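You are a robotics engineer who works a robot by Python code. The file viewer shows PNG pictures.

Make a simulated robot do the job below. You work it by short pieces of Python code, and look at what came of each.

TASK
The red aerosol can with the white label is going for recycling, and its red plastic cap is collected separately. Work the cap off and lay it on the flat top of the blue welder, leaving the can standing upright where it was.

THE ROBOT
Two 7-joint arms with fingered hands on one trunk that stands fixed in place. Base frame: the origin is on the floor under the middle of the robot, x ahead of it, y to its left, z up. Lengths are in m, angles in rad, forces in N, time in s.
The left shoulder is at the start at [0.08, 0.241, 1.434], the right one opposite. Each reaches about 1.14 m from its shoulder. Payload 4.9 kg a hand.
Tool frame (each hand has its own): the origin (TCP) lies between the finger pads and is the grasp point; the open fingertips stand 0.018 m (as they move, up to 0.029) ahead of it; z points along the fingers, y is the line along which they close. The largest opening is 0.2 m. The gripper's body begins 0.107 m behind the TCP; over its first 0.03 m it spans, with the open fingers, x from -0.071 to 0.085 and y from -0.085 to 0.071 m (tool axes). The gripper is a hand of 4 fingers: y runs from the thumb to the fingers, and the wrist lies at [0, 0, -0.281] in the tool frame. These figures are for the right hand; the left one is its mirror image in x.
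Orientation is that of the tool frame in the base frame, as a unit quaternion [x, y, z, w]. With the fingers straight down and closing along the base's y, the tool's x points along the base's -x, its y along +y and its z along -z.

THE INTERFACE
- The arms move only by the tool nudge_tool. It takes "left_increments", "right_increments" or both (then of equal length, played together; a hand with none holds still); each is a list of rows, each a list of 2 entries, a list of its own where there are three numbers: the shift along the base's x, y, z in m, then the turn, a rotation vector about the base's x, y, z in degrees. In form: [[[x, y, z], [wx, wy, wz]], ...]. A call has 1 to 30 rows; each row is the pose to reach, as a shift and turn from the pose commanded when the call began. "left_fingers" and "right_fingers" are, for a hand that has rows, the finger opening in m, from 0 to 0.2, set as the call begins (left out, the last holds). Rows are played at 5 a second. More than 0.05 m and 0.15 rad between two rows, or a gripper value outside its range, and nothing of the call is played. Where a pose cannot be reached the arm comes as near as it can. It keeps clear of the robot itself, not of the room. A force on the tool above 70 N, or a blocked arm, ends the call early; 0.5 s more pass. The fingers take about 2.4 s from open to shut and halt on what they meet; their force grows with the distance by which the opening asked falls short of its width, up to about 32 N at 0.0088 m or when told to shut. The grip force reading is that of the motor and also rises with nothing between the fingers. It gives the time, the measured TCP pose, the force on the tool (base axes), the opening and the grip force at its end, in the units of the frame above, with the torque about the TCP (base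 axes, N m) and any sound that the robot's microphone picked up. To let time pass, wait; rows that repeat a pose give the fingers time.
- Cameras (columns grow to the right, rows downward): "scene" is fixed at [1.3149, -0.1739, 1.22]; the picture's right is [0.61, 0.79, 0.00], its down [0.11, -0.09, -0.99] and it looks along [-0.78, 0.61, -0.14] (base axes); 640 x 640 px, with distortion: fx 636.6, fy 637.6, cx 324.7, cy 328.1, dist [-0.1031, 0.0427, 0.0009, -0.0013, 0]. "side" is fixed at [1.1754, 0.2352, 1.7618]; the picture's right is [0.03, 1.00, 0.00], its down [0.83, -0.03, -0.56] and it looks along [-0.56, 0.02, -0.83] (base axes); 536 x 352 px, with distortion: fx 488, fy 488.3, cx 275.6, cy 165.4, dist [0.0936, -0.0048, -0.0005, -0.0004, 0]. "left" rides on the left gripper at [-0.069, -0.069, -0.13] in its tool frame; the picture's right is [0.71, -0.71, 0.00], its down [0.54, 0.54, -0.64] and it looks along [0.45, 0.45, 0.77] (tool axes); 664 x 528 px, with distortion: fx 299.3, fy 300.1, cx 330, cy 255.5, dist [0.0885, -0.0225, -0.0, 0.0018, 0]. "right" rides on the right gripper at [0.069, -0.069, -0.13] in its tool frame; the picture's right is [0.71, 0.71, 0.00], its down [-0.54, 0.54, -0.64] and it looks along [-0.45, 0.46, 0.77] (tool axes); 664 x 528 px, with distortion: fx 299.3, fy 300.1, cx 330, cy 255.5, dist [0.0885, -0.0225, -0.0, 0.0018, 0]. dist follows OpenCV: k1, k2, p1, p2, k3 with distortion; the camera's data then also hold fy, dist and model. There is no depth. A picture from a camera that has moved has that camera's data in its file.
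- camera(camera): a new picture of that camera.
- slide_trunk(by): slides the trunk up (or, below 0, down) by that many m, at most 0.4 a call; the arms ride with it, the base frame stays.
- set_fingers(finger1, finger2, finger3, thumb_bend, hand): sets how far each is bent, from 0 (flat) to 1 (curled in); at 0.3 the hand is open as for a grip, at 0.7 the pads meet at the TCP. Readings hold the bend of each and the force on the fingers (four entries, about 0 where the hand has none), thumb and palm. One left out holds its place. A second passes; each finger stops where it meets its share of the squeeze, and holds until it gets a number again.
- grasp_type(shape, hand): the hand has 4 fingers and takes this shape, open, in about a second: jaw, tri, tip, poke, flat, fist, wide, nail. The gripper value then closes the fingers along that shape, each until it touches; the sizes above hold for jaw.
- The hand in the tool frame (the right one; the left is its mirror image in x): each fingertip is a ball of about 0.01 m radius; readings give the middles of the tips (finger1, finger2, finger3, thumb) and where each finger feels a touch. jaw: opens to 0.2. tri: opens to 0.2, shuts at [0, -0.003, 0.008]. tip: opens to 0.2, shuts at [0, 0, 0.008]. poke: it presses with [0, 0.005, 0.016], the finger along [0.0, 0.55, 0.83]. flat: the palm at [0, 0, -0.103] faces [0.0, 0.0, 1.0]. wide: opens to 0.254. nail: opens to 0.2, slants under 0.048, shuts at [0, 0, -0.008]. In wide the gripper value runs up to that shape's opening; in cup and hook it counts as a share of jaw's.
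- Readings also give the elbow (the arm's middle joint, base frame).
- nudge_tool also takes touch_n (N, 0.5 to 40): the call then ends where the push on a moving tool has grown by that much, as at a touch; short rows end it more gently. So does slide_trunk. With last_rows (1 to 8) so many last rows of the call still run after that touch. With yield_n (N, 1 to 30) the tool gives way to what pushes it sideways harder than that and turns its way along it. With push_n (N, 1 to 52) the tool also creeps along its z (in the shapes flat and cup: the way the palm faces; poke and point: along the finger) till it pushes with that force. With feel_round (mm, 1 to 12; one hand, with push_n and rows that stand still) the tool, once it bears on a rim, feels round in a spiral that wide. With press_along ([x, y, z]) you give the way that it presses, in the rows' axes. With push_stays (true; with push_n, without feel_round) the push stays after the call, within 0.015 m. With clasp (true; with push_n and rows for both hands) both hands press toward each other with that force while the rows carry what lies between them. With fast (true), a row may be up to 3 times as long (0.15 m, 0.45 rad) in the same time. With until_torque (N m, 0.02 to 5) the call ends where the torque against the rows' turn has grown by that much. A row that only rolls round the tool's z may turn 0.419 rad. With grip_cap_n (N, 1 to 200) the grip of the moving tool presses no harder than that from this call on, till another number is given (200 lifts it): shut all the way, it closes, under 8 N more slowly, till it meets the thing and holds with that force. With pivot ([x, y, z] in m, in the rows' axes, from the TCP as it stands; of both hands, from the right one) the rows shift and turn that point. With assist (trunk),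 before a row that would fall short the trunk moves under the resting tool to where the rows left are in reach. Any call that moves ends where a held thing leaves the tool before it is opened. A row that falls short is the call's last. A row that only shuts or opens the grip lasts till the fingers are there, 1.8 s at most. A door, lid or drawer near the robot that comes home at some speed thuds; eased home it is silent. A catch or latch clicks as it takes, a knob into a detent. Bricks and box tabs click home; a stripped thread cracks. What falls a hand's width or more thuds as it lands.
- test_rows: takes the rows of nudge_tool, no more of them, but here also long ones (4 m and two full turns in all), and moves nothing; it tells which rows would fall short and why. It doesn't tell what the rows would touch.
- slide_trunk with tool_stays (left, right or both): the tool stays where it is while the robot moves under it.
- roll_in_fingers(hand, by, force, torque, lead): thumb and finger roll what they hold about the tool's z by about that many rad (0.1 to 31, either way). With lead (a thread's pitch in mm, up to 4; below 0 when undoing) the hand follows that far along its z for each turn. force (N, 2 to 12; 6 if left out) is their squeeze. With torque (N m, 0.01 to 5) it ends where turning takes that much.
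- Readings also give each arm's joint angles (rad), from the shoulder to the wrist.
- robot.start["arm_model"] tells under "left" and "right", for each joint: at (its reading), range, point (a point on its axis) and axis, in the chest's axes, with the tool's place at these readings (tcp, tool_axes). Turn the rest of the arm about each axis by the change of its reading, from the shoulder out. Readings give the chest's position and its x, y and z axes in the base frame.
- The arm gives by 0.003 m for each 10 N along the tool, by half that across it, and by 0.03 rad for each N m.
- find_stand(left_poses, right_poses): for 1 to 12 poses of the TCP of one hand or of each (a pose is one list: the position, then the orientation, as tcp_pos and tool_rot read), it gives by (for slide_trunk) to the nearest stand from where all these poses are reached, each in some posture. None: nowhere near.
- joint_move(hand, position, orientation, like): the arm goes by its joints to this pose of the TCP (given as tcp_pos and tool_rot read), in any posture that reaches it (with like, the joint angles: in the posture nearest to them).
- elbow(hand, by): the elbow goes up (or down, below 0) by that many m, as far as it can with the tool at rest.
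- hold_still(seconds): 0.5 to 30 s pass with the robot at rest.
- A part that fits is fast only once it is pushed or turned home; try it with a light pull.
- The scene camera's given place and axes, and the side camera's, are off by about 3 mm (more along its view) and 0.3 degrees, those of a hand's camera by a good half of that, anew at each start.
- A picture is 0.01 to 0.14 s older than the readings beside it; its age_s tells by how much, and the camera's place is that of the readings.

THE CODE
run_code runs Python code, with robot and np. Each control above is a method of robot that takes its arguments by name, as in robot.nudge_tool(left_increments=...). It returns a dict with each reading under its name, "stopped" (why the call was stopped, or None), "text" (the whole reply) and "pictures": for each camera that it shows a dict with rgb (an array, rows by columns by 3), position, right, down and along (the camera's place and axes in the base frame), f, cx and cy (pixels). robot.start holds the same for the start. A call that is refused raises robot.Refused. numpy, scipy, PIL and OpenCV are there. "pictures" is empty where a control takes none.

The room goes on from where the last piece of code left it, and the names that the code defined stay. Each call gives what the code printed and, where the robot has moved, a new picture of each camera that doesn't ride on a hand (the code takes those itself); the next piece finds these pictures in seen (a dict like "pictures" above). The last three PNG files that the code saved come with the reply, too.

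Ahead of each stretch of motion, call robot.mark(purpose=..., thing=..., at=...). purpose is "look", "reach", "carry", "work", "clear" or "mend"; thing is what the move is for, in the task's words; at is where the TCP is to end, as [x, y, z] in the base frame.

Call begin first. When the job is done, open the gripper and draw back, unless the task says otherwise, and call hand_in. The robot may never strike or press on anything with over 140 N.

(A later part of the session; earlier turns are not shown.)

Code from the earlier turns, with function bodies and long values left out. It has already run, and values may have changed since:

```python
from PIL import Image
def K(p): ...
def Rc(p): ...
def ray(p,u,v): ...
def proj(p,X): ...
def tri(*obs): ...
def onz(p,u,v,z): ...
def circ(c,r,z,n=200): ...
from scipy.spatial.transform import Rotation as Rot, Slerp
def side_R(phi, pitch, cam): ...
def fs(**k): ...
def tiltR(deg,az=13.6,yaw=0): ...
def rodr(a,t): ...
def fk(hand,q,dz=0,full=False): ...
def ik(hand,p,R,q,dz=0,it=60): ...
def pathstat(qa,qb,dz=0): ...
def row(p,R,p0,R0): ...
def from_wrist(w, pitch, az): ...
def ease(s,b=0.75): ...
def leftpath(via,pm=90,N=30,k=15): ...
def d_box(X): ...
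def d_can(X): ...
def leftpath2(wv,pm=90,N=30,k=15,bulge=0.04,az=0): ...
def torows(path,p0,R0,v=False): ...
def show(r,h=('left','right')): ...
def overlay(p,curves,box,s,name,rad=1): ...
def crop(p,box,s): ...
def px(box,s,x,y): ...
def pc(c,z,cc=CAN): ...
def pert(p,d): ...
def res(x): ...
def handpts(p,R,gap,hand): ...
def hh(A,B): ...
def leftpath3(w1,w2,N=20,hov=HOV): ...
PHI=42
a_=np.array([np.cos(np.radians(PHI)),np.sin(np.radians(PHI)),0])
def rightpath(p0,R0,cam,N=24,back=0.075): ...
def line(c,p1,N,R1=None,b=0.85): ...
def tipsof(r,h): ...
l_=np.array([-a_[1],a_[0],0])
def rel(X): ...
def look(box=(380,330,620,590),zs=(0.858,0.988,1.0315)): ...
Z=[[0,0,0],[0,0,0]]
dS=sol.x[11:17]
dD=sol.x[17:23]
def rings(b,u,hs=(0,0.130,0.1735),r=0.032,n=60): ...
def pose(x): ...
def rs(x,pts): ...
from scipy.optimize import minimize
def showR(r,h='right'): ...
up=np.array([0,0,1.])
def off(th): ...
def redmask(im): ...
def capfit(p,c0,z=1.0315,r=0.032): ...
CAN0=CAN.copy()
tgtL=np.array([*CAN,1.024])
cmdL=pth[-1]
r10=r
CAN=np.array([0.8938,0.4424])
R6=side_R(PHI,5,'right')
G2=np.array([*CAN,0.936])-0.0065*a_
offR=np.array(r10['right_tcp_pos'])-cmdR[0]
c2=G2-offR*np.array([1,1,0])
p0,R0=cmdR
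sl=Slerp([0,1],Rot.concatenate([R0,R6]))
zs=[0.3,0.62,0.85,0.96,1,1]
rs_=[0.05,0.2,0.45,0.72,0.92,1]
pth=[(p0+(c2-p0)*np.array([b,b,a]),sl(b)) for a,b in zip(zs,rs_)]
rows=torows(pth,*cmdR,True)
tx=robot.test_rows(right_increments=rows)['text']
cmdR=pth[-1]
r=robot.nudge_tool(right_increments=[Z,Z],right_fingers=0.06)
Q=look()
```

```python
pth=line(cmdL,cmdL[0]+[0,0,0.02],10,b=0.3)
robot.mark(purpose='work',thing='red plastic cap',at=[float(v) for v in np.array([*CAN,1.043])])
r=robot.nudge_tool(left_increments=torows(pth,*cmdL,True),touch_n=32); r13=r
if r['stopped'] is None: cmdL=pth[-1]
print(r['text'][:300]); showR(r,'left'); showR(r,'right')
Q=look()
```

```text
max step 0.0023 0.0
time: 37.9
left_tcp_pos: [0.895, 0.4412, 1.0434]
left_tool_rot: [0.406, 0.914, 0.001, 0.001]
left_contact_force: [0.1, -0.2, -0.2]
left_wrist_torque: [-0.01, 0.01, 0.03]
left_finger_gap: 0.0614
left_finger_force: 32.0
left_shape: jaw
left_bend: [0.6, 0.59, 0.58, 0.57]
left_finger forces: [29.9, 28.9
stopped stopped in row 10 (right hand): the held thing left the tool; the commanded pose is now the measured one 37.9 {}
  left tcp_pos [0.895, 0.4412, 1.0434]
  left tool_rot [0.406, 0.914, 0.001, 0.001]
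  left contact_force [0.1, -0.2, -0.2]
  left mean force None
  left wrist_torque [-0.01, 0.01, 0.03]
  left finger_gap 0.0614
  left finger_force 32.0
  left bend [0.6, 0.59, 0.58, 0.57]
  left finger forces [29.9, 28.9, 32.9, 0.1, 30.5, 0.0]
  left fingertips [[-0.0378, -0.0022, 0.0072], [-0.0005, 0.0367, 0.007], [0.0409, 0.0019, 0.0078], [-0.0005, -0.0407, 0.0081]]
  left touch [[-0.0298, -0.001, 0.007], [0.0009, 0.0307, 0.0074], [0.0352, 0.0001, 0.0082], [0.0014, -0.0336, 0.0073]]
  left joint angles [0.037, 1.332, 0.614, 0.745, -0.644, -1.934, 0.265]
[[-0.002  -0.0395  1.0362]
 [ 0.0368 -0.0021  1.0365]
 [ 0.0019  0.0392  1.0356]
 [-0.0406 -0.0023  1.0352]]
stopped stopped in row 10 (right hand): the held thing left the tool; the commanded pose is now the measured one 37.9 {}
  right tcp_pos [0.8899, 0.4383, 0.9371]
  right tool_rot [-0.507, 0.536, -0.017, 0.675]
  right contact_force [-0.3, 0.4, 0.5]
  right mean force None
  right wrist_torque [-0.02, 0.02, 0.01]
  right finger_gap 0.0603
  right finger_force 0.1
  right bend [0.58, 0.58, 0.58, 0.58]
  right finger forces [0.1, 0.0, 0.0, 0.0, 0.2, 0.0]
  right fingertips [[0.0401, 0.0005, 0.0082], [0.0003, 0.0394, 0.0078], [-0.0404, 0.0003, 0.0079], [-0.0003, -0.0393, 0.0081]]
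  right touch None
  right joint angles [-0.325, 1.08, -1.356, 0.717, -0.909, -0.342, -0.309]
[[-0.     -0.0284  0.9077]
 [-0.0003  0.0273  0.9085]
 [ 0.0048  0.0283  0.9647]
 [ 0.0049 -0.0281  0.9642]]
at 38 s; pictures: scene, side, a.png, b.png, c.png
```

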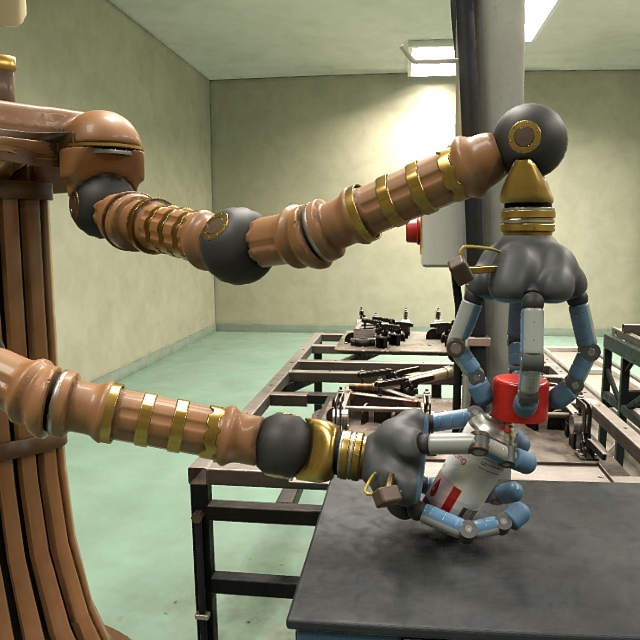

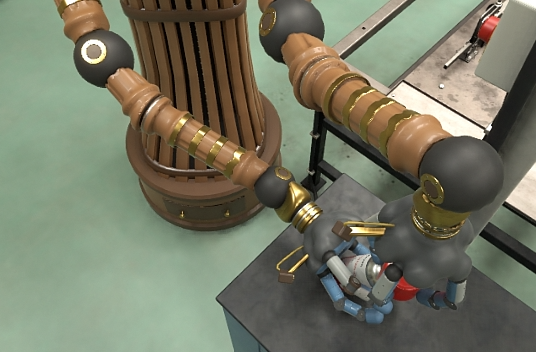

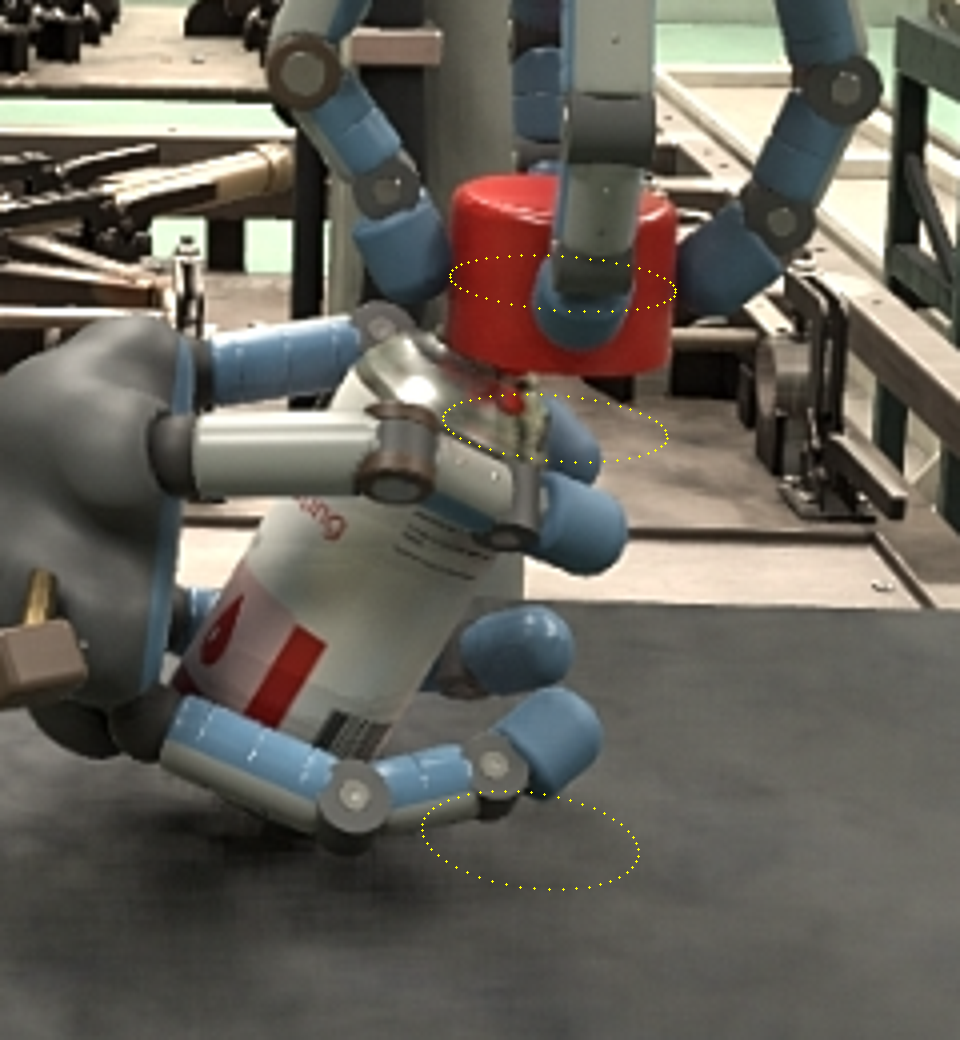

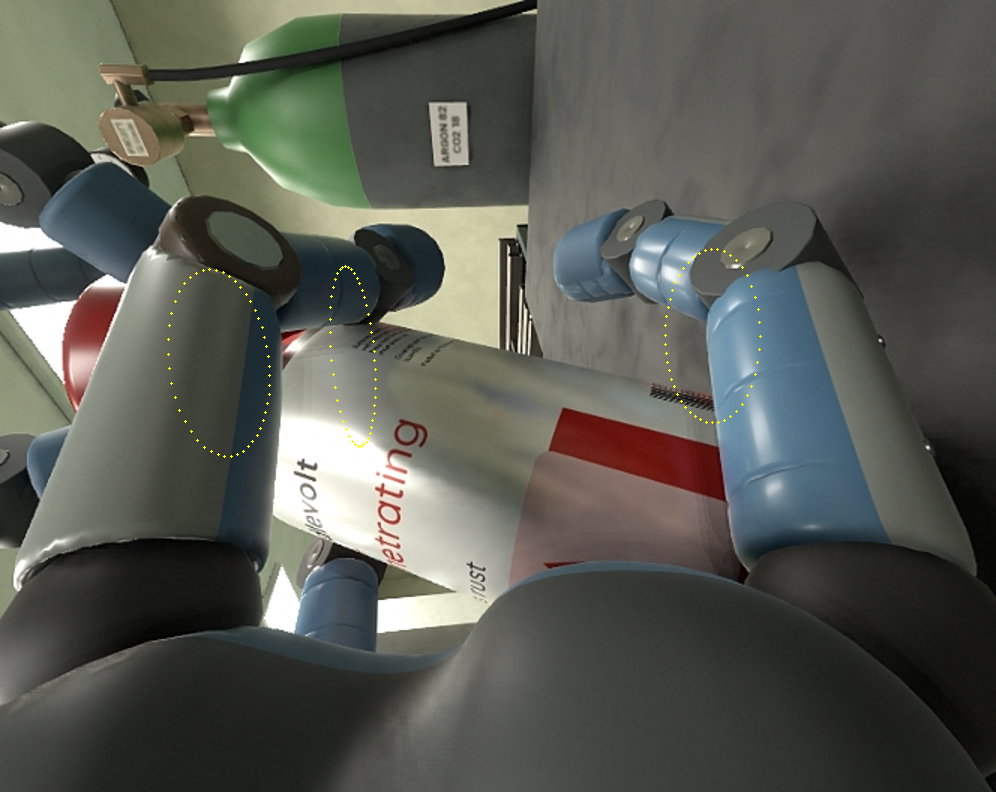

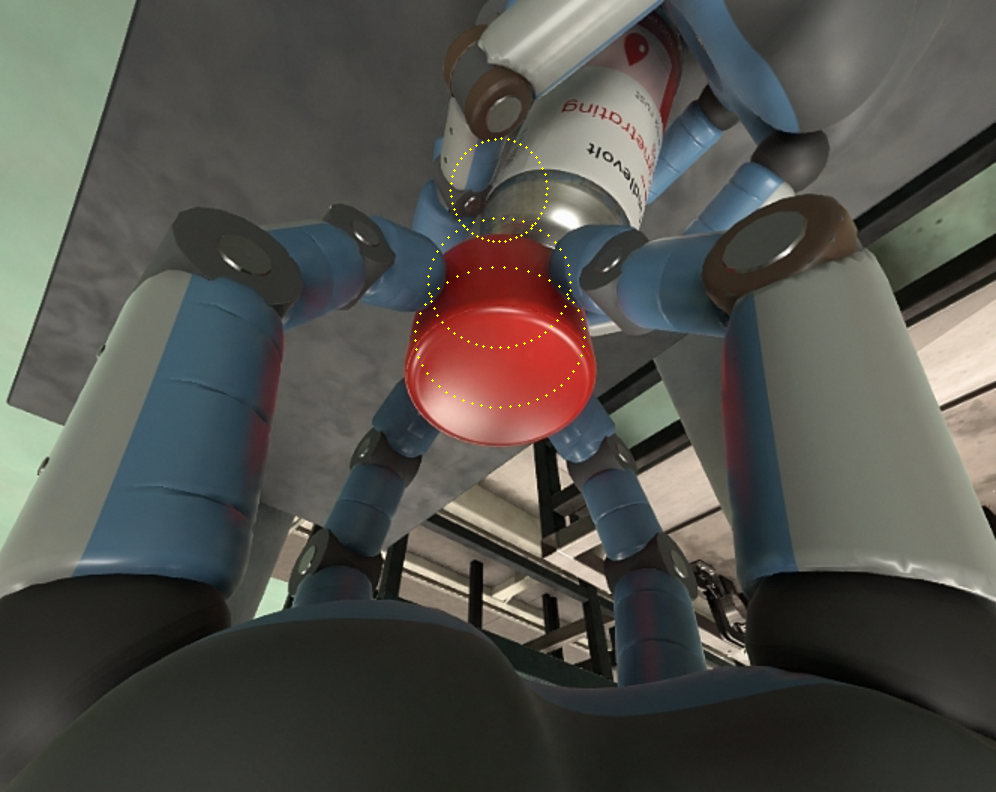

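```python
print(r13['text'])
Q13={c:robot.camera(camera=c)['pictures'][c] for c in ('scene','right','left','side')}
crop(Q13['scene'],(410,365,560,555),6).save('a.png')
crop(Q13['side'],(320,225,440,335),9).save('b.png')
crop(Q13['left'],(260,0,500,240),4.5).save('c.png')
```

```text
time: 37.9
left_tcp_pos: [0.895, 0.4412, 1.0434]
left_tool_rot: [0.406, 0.914, 0.001, 0.001]
left_contact_force: [0.1, -0.2, -0.2]
left_wrist_torque: [-0.01, 0.01, 0.03]
left_finger_gap: 0.0614
left_finger_force: 32.0
left_shape: jaw
left_bend: [0.6, 0.59, 0.58, 0.57]
left_finger forces: [29.9, 28.9, 32.9, 0.1, 30.5, 0.0]
left_fingertips: [[-0.0378, -0.0022, 0.0072], [-0.0005, 0.0367, 0.007], [0.0409, 0.0019, 0.0078], [-0.0005, -0.0407, 0.0081]]
left_touch: [[-0.0298, -0.001, 0.007], [0.0009, 0.0307, 0.0074], [0.0352, 0.0001, 0.0082], [0.0014, -0.0336, 0.0073]]
left_joint angles: [0.037, 1.332, 0.614, 0.745, -0.644, -1.934, 0.265]
left_elbow: [0.5218, 0.2814, 1.2067]
right_tcp_pos: [0.8899, 0.4383, 0.9371]
right_tool_rot: [-0.507, 0.536, -0.017, 0.675]
right_contact_force: [-0.3, 0.4, 0.5]
right_wrist_torque: [-0.02, 0.02, 0.01]
right_finger_gap: 0.0603
right_finger_force: 0.1
right_shape: jaw
right_bend: [0.58, 0.58, 0.58, 0.58]
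right_finger forces: [0.1, 0.0, 0.0, 0.0, 0.2, 0.0]
right_fingertips: [[0.0401, 0.0005, 0.0082], [0.0003, 0.0394, 0.0078], [-0.0404, 0.0003, 0.0079], [-0.0003, -0.0393, 0.0081]]
right_joint angles: [-0.325, 1.08, -1.356, 0.717, -0.909, -0.342, -0.309]
right_elbow: [0.4454, -0.0746, 1.0828]
left joints allow a turn about the tool's z of: [3.491, -2.793]
trunk travel left (down, up): [-0.302, 0.538]
chest position: [0.0082, 0.0037, 1.2849]
chest axes: [[1.0, 0.0, -0.0061], [0.0, 1.0, -0.0021], [0.0061, 0.0021, 1.0]]
heard: pop
stopped in row 10 (right hand): the held thing left the tool; the commanded pose is now the measured one
at 38 s; pictures: a.png, b.png, c.png
```

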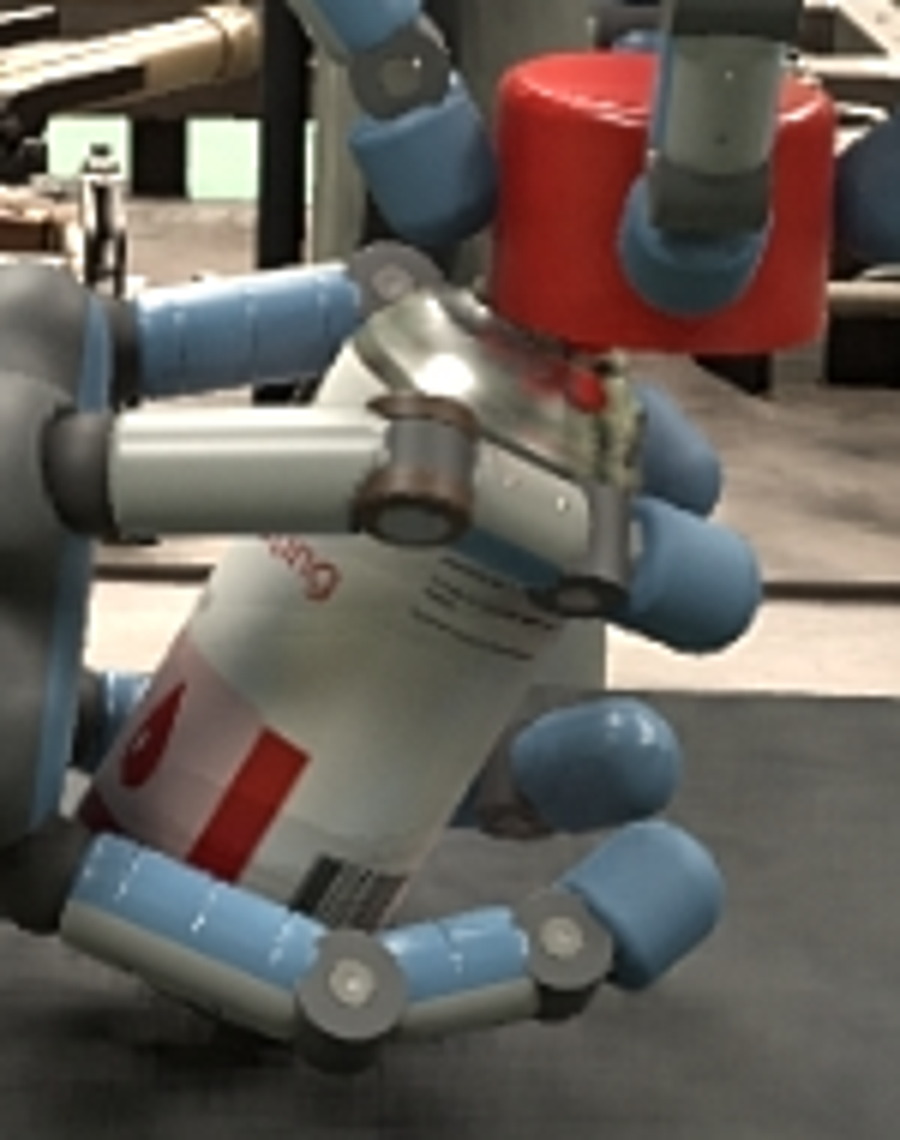

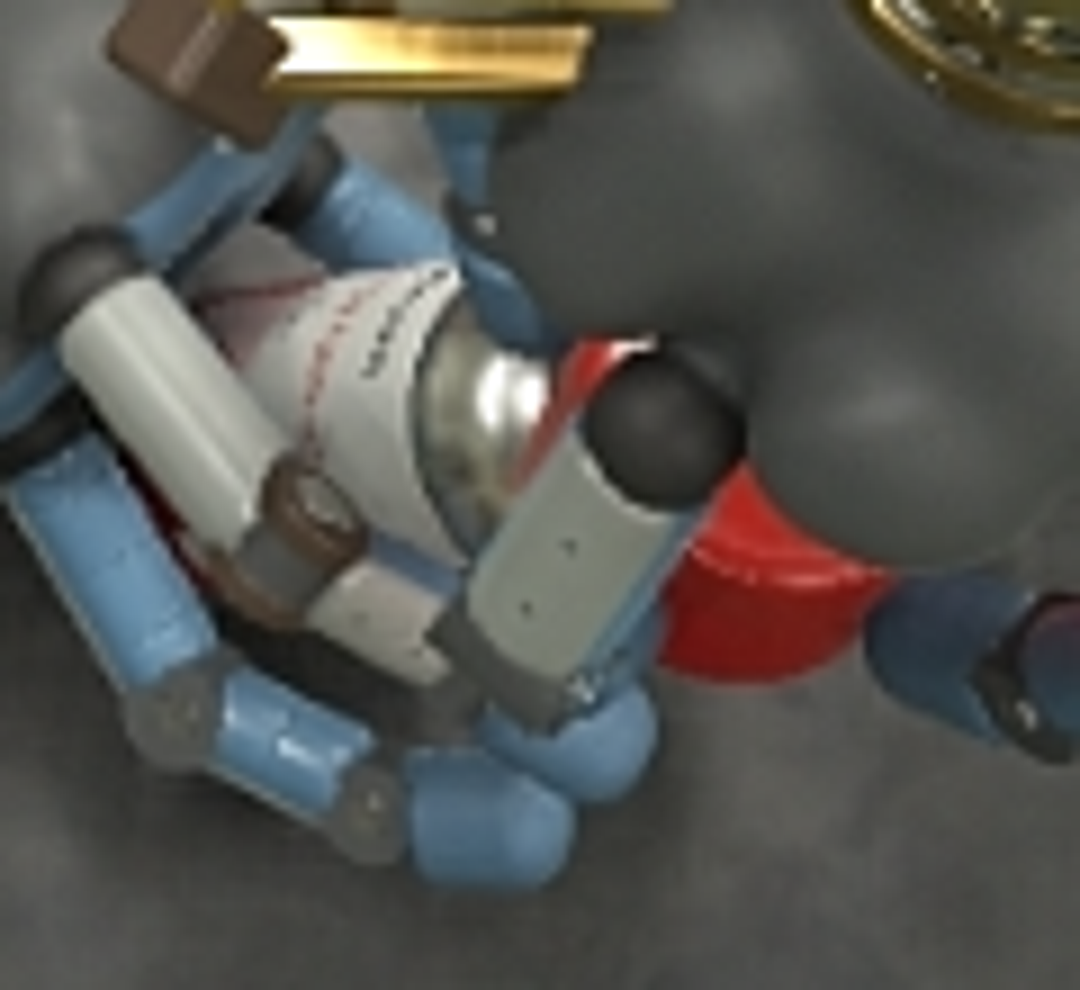

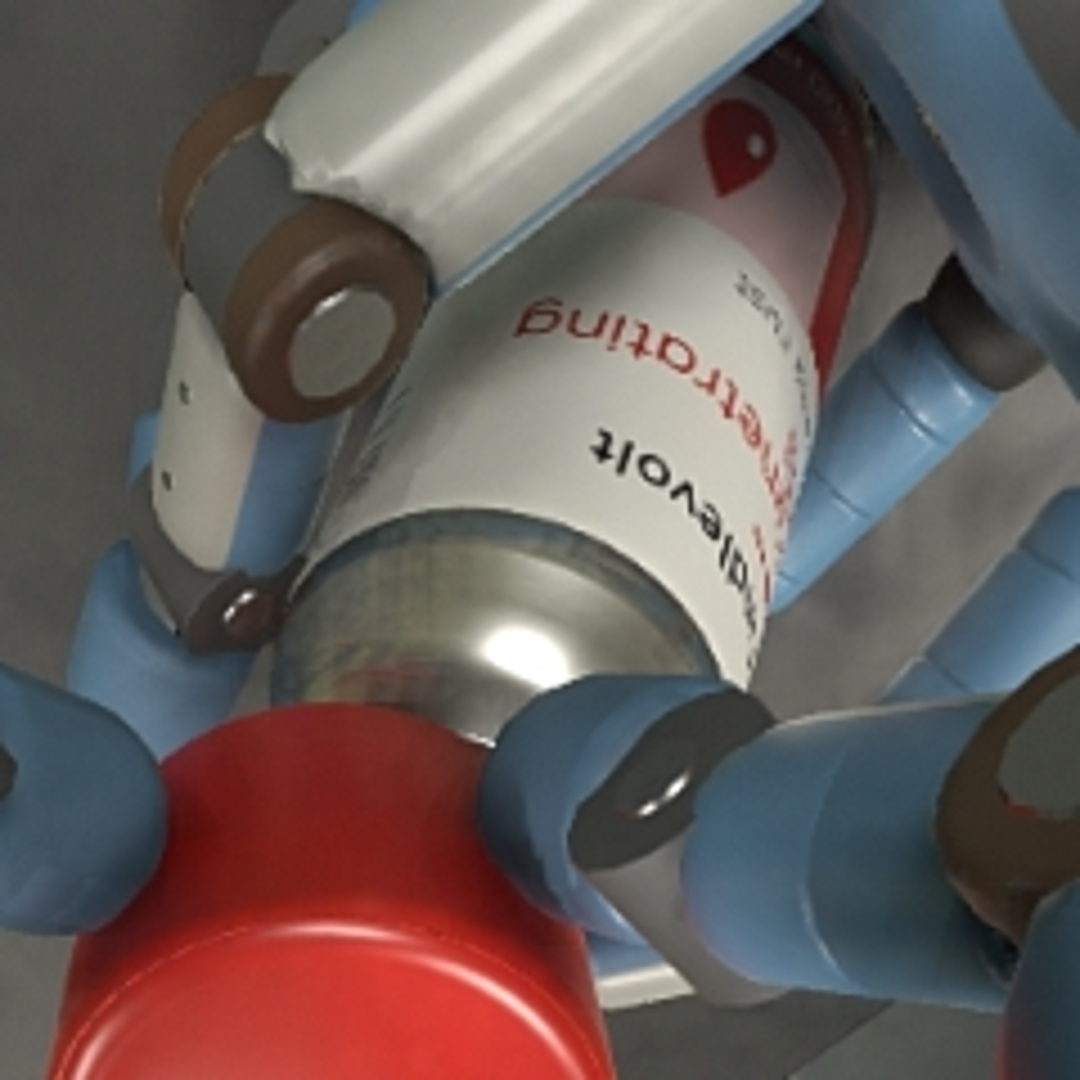

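```python
sc=pert(Q13['scene'],dS); sd_=pert(Q13['side'],dD); lf=Q13['left']; rt=Q13['right']
def segd(p,X,uv): return np.linalg.norm(proj(p,X)-uv,axis=1).min()
def sil(p,b,u,uv,r=0.032):
    o,d=ray(p,*uv); n=np.cross(d,u); n/=np.linalg.norm(n); dist=np.linalg.norm(b+0.07*u-o)
    return (abs((b-o)@n)-r)/dist*p['f']
bs,bd,bl=(410,365),(320,225),(260,0)
ringpts=[(sc,1,px(bs,6,x,y)) for x,y in [(353,345),(385,385),(430,410),(560,485)]]+\
 [(sd_,1,px(bd,9,x,y)) for x,y in [(460,288),(420,350),(412,420),(425,490),(460,560)]]+\
 [(lf,1,px(bl,4.5,x,y)) for x,y in [(305,575),(380,525),(470,507),(570,527),(660,590),(718,670)]]+\
 [(lf,0,px(bl,4.5,x,y)) for x,y in [(800,35),(850,85),(876,150),(872,220)]]+[(sc,0,px(bs,6,75,815))]
silpts=[(sc,px(bs,6,x,y)) for x,y in [(320,385),(190,628),(95,780),(385,915),(470,790),(545,665)]]+[(rt,px((0,0),1.5,x,y)) for x,y in [(450,337),(700,394),(300,530),(470,597)]]+[(lf,px(bl,4.5,x,y)) for x,y in [(830,375),(770,610),(400,365),(320,535)]]
def pose(x):
    b=np.array([*CAN,0])+x[0]*a_+x[1]*l_+[0,0,x[2]]; u=np.array([0,0,1.])*np.cos(x[3])-a_*np.sin(x[3])+l_*x[4]; return b,u/np.linalg.norm(u)
def rs2(x):
    b,u=pose(x); Rg=rings(b,u,hs=(0,0.1265),n=500)
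    return np.array([segd(p,Rg[k],uv) for p,k,uv in ringpts]+[sil(p,b,u,uv) for p,uv in silpts])
scl=np.array([.01,.01,.01,.1,.1])
s2=minimize(lambda x:np.sum(np.sqrt(1+rs2(x*scl)**2)),np.array([-0.09,0,0.876,-0.57,0])/scl,method='Powell')
xx=s2.x*scl; print(xx,np.degrees(xx[3]),rs2(xx).round(1))
b,u=pose(xx); Rg=rings(b,u,hs=(0,0.1265)); print('lowest',rel(Rg[0][Rg[0][:,2].argmin()]),'rear',rel(Rg[0][Rg[0][:,2].argmax()]),'top front',rel(Rg[1][Rg[1][:,2].argmin()]),'nozzle',rel(b+0.165*u))
pR=np.array(r13['right_tcp_pos']); RR=Rot.from_quat(r13['right_tool_rot'])
print('rear rim in tool',RR.inv().apply(Rg[0][Rg[0][:,2].argmax()]-pR))
overlay(sc,Rg,(410,365,560,555),5,'a.png'); overlay(lf,Rg,(260,0,500,240),4,'b.png')
```

```text
[-0.0885 -0.0005  0.876  -0.4688  0.0024] -26.859952287592357 [ 0.2  0.8  0.4  0.4  1.7  1.5  1.4  0.8  0.6  0.1  0.4  0.3  0.5  0.5
  0.5  0.3  0.4  0.9  0.3  2.1 -1.7 -3.  -2.1  1.1  2.3  2.2  0.1 -0.3
  2.2  1.8 -0.4  0.7  1.4  0.3]
lowest [[-0.0599 -0.0005  0.8616]] rear [[-0.117  -0.0022  0.8905]] top front [[-0.0028 -0.0002  0.9744]] nozzle [[-0.0139 -0.0001  1.0232]]
rear rim in tool [ 0.0412  0.0384 -0.1068]
at 38 s; pictures: a.png, b.png
```

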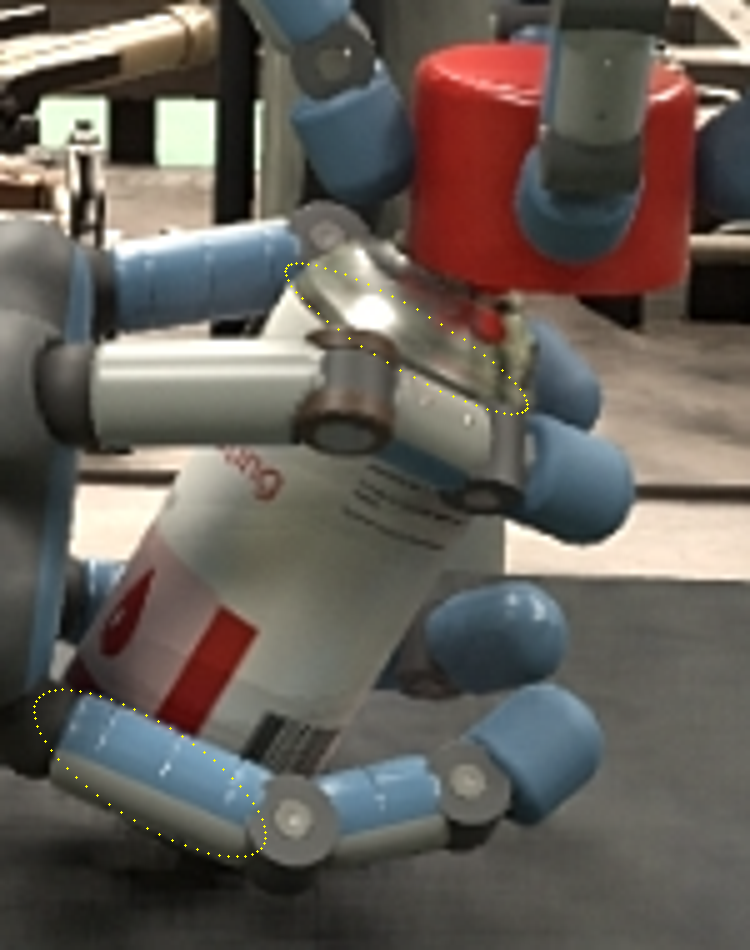

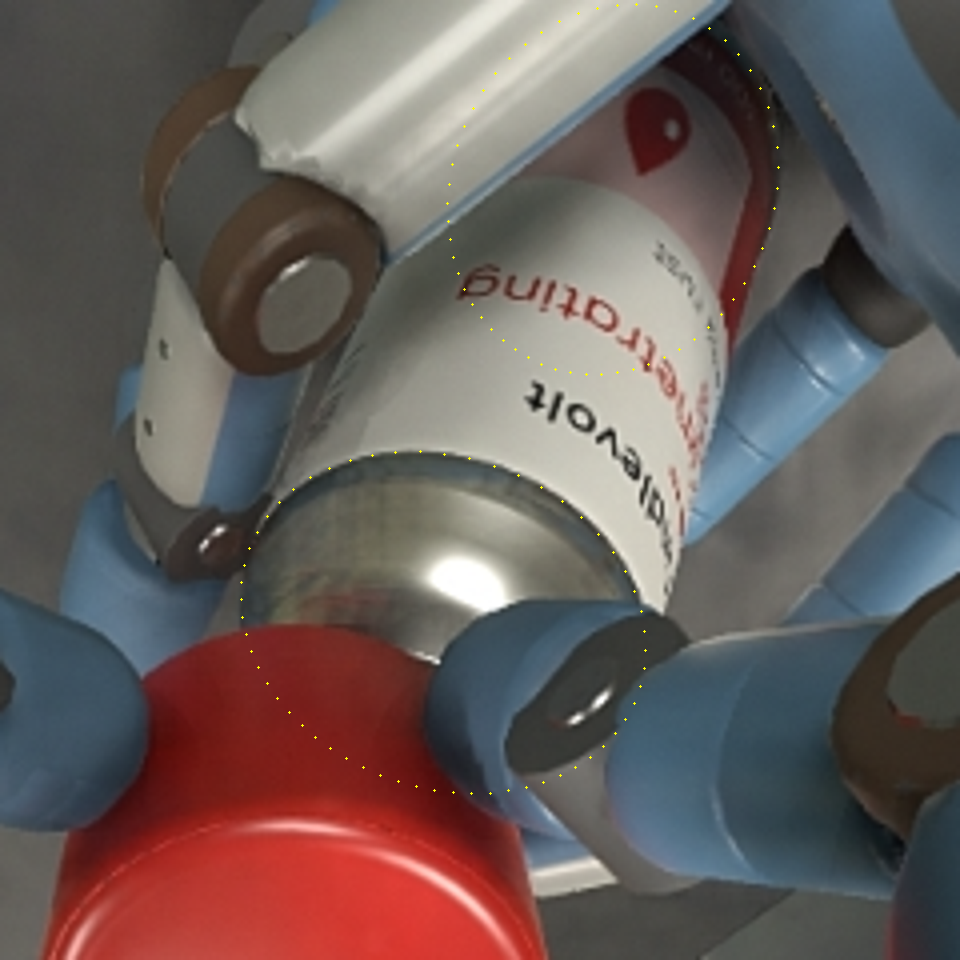

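```python
cmdL=(np.array(r13['left_tcp_pos']),Rot.from_quat(r13['left_tool_rot'])); cmdR=(pR,RR)
N=16
pL=[(cmdL[0]+up*0.035*ease(i/5,0.85),cmdL[1]) for i in range(1,N+1)]
pRr=[(cmdR[0]-a_*0.04*ease((i-3)/(N-3),0.7),cmdR[1]) for i in range(1,N+1)]
rl,rr=torows(pL,*cmdL,True),torows(pRr,*cmdR,True)
tx=robot.test_rows(left_increments=rl,right_increments=rr)['text']; print(tx); assert tx.startswith('every')
robot.mark(purpose='mend',thing='red aerosol can',at=[float(v) for v in pRr[-1][0]])
r=robot.nudge_tool(left_increments=rl,right_increments=rr); r14=r
if r['stopped'] is None: cmdL=pL[-1]; cmdR=pRr[-1]
print([l for l in r['text'].split('\n') if 'heard' in l]); showR(r,'left'); showR(r,'right')
Q14={c:robot.camera(camera=c)['pictures'][c] for c in ('scene','right','left','side')}
crop(Q14['scene'],(340,320,580,580),4).save('a.png'); Image.fromarray(Q14['right']['rgb']).save('b.png'); Image.fromarray(Q14['left']['rgb']).save('c.png')
```

```text
max step 0.0099 0.0
max step 0.0041 0.0
every row is in reach
left fingertips at the last pose, as now bent (base frame): [[0.918, 0.413, 1.072], [0.922, 0.467, 1.072], [0.868, 0.473, 1.071], [0.865, 0.415, 1.07]]
right fingertips at the last pose, as now bent (base frame): [[0.883, 0.395, 0.907], [0.845, 0.436, 0.908], [0.849, 0.44, 0.963], [0.886, 0.399, 0.962]]
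[]
stopped stopped in row 1 (right hand): the held thing left the tool; the commanded pose is now the measured one 38.6 {}
  left tcp_pos [0.8948, 0.4413, 1.0433]
  left tool_rot [0.406, 0.914, 0.001, 0.001]
  left contact_force [0.0, -0.8, -0.1]
  left mean force None
  left wrist_torque [-0.01, 0.0, -0.02]
  left finger_gap 0.0619
  left finger_force 31.9
  left bend [0.6, 0.59, 0.58, 0.57]
  left finger forces [29.3, 28.9, 34.4, 0.0, 31.1, 0.0]
  left fingertips [[-0.0357, -0.0017, 0.0064], [-0.0005, 0.0367, 0.007], [0.0414, 0.0002, 0.0079], [0.0, -0.0411, 0.008]]
  left touch [[-0.0298, -0.0005, 0.007], [0.0012, 0.0311, 0.0062], [0.035, -0.0008, 0.0081], [-0.0002, -0.035, 0.0076]]
  left joint angles [0.037, 1.332, 0.614, 0.747, -0.642, -1.934, 0.265]
[[-0.0016 -0.0372  1.0369]
 [ 0.0367 -0.0019  1.0364]
 [ 0.0002  0.0399  1.0354]
 [-0.0411 -0.0016  1.0352]]
stopped stopped in row 1 (right hand): the held thing left the tool; the commanded pose is now the measured one 38.6 {}
  right tcp_pos [0.8899, 0.4384, 0.9371]
  right tool_rot [-0.508, 0.535, -0.016, 0.675]
  right contact_force [0.2, -1.7, -1.1]
  right mean force None
  right wrist_torque [-0.01, 0.02, -0.04]
  right finger_gap 0.0597
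  right finger_force 0.1
  right bend [0.58, 0.58, 0.58, 0.58]
  right finger forces [0.0, 0.1, 0.0, 0.1, 0.2, 0.0]
  right fingertips [[0.0401, 0.0005, 0.0082], [0.0003, 0.0394, 0.0078], [-0.0404, 0.0003, 0.0079], [-0.0002, -0.0395, 0.0082]]
  right touch None
  right joint angles [-0.325, 1.08, -1.356, 0.717, -0.909, -0.342, -0.309]
[[ 0.0001 -0.0283  0.9077]
 [-0.0004  0.0274  0.9085]
 [ 0.0047  0.0284  0.9647]
 [ 0.0051 -0.0282  0.9643]]
at 39 s; pictures: scene, side, a.png, b.png, c.png
```

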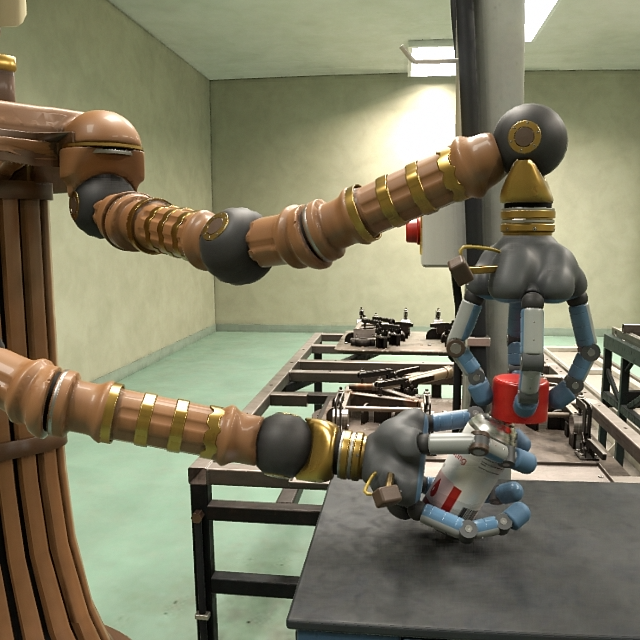

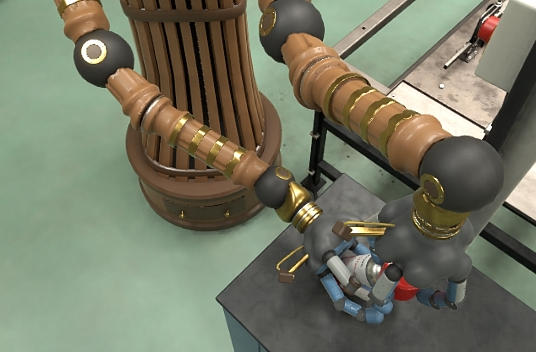

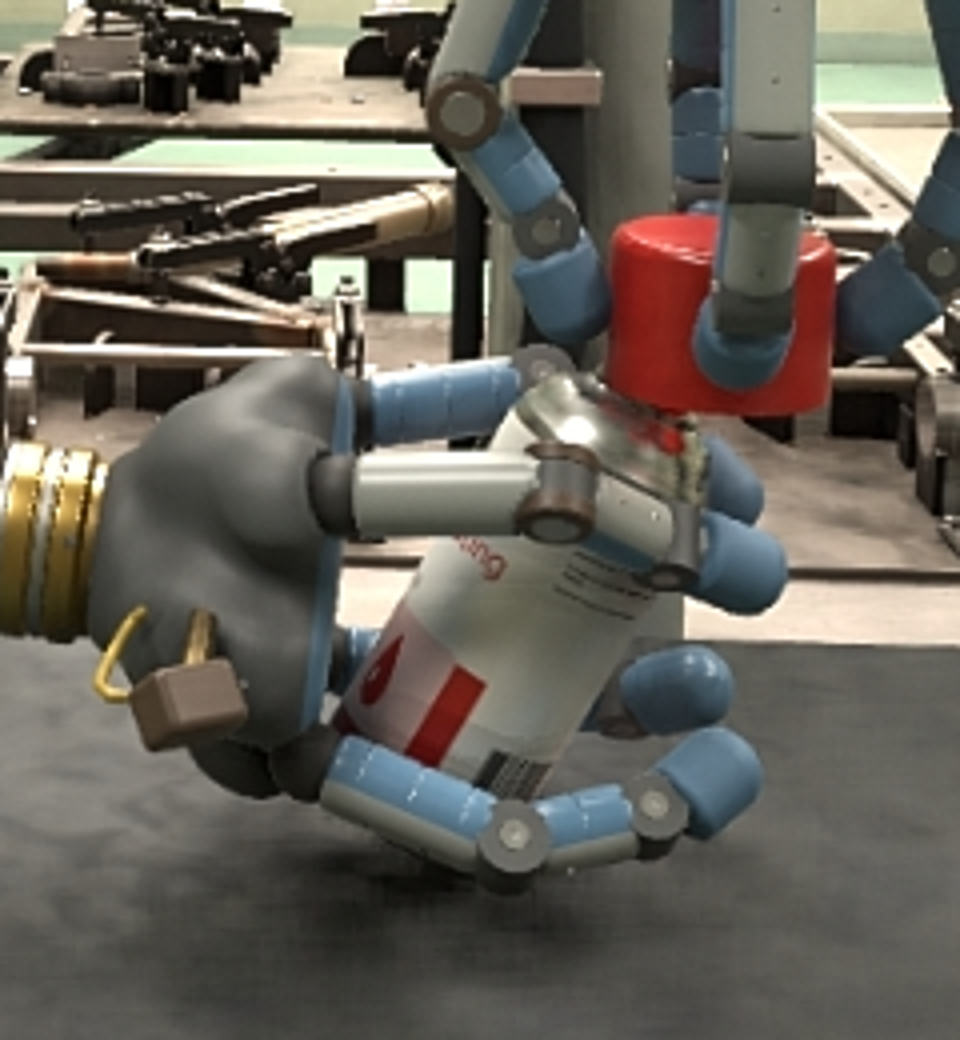

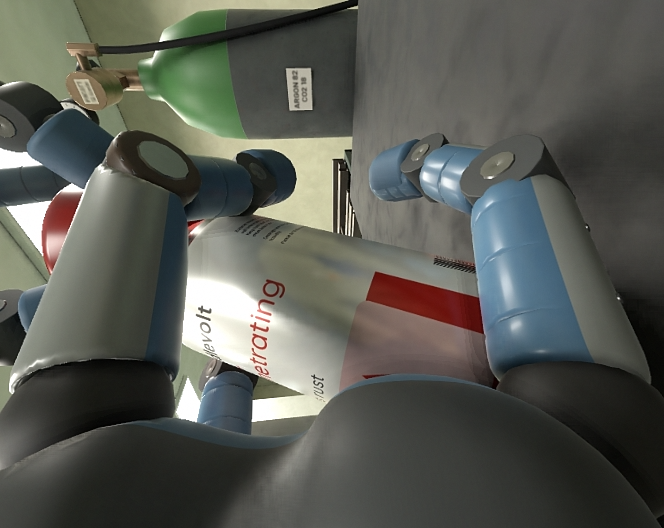

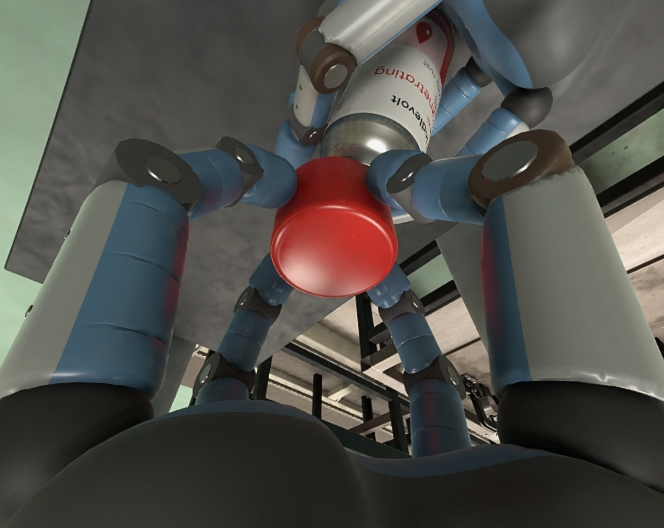

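```python
robot.mark(purpose='mend',thing='red aerosol can',at=[float(v) for v in pRr[-1][0]])
r=robot.nudge_tool(left_increments=rl,right_increments=rr,right_fingers=0.064); r14=r
if r['stopped'] is None: cmdL=pL[-1]; cmdR=pRr[-1]
print([l for l in r['text'].split('\n') if 'heard' in l]); showR(r,'left'); showR(r,'right')
Q14={c:robot.camera(camera=c)['pictures'][c] for c in ('scene','right','left','side')}
crop(Q14['scene'],(340,320,580,580),4).save('a.png'); Image.fromarray(Q14['right']['rgb']).save('b.png'); Image.fromarray(Q14['left']['rgb']).save('c.png')
```

```text
[]
stopped None 42.9 {}
  left tcp_pos [0.8961, 0.4393, 1.0793]
  left tool_rot [0.406, 0.914, 0.001, 0.001]
  left contact_force [0.2, -0.4, 0.1]
  left mean force None
  left wrist_torque [0.05, -0.02, -0.01]
  left finger_gap 0.0619
  left finger_force 32.0
  left bend [0.6, 0.59, 0.58, 0.57]
  left finger forces [29.6, 28.3, 34.6, 0.1, 31.5, 0.1]
  left fingertips [[-0.036, -0.0021, 0.0064], [-0.0005, 0.0367, 0.007], [0.0414, 0.0002, 0.0079], [0.0, -0.0411, 0.008]]
  left touch [[-0.0303, -0.0009, 0.0065], [0.0007, 0.0305, 0.0069], [0.0348, -0.0017, 0.0075], [0.0007, -0.0344, 0.0083]]
  left joint angles [0.044, 1.379, 0.6, 0.728, -0.648, -1.969, 0.271]
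[[-0.0024 -0.0399  1.0729]
 [ 0.0364 -0.0043  1.0724]
 [-0.0002  0.0375  1.0714]
 [-0.0414 -0.0039  1.0712]]
stopped None 42.9 {}
  right tcp_pos [0.8603, 0.4115, 0.9357]
  right tool_rot [-0.508, 0.535, -0.018, 0.675]
  right contact_force [0.6, 0.6, -0.1]
  right mean force None
  right wrist_torque [-0.01, -0.01, 0.02]
  right finger_gap 0.0637
  right finger_force 0.0
  right bend [0.57, 0.57, 0.57, 0.57]
  right finger forces [0.1, 0.0, 0.0, 0.0, 0.1, 0.0]
  right fingertips [[0.0424, -0.0007, 0.0075], [0.0003, 0.0422, 0.0077], [-0.0419, -0.0003, 0.0096], [0.0007, -0.0416, 0.0076]]
  right touch None
  right joint angles [-0.175, 1.044, -1.443, 0.981, -0.717, -0.443, -0.52]
[[-0.0407 -0.031   0.9057]
 [-0.0406  0.0291  0.9051]
 [-0.0334  0.0289  0.9646]
 [-0.0355 -0.0304  0.9639]]
at 43 s; pictures: scene, side, a.png, b.png, c.png
```

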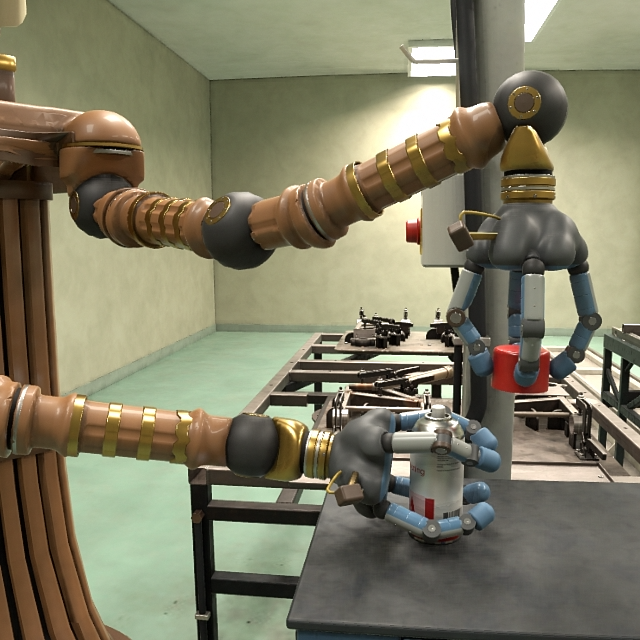

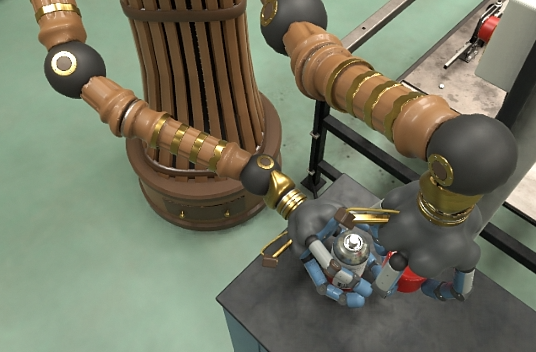

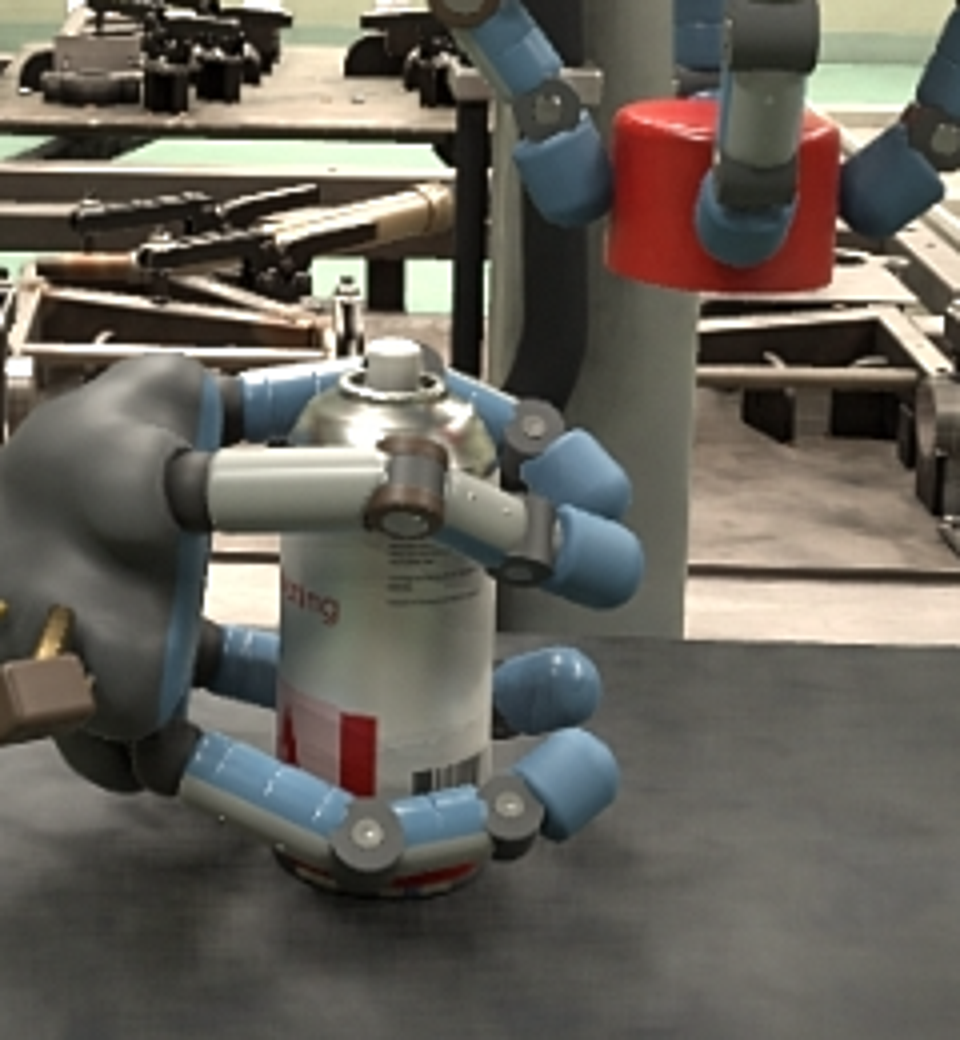

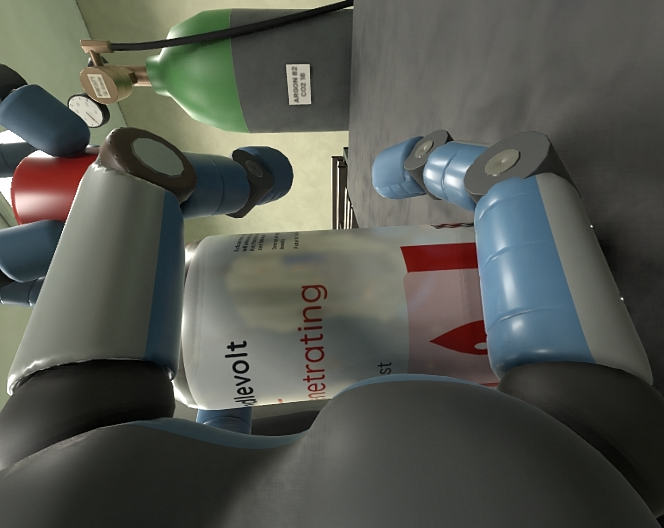

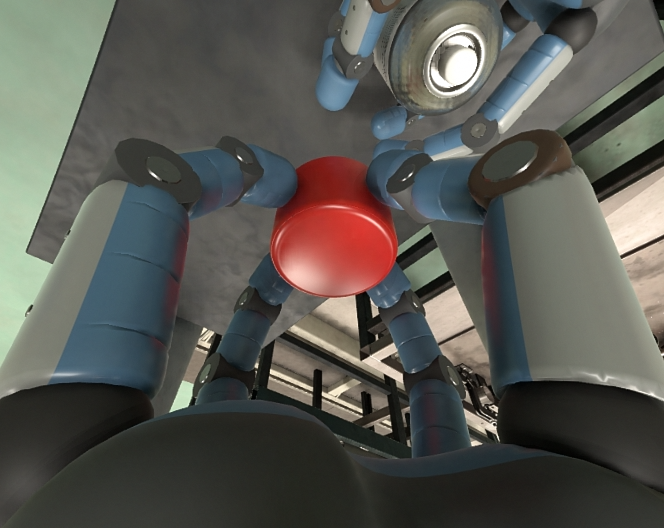

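```python
sc=pert(Q14['scene'],dS); sd_=pert(Q14['side'],dD)
print(tri((sc,438.0,406.0),(Q14['left'],456,62),(sd_,354,240.5)))
C1=tri((sc,438.0,406.0),(Q14['left'],456,62),(sd_,354,240.5))[0]; print(rel(C1))
cv=[circ(C1,0.032,z,60) for z in (0.858,0.985)]+[circ(C1,0.008,C1[2],20)]
overlay(sc,cv,(380,380,520,560),5,'a.png'); overlay(Q14['left'],cv,(330,0,560,170),4,'b.png'); overlay(sd_,cv,(310,210,400,310),8,'c.png')
A_,B_=np.array([0.5892,0.4053]),np.array([0.8599,0.1336]); eF=np.array([0.7083,0.7059]); eL=np.array([0.7059,-0.7083])
for pl_ in [(0.88,0.25),(0.91,0.28),(0.93,0.30),(0.70,0.42),(0.72,0.44),(0.76,0.50)]:
    p=np.array(pl_); print(pl_,'front',round((p-A_)@eF,3),'left',round((p-A_)@eL,3),'right',round((B_-p)@eL,3),'to can now',round(np.linalg.norm(p-C1[:2]),3),'to can home',round(np.linalg.norm(p-CAN0),3),
      robot.test_rows(left_increments=[row([*p,1.06],cmdL[1],*cmdL),row([*p,0.89],cmdL[1],*cmdL)])['text'].split('\n')[0][:120])
```

```text
(array([0.8278, 0.3752, 1.0198]), [array([-0.1,  0. ]), array([-3.9,  6.4]), array([-1.6, -0.7])])
[[-0.094  -0.0058  1.0198]]
(0.88, 0.25) front 0.096 left 0.315 right 0.068 to can now 0.136 to can home 0.189 every row is in reach
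(0.91, 0.28) front 0.139 left 0.315 right 0.068 to can now 0.126 to can home 0.16 every row is in reach
(0.93, 0.3) front 0.167 left 0.315 right 0.068 to can now 0.127 to can home 0.144 every row is in reach
(0.7, 0.42) front 0.089 left 0.068 right 0.316 to can now 0.135 to can home 0.193 every row is in reach
(0.72, 0.44) front 0.117 left 0.068 right 0.316 to can now 0.126 to can home 0.172 every row is in reach
(0.76, 0.5) front 0.188 left 0.053 right 0.33 to can now 0.142 to can home 0.145 every row is in reach
at 43 s; pictures: scene, side, a.png, b.png, c.png
```

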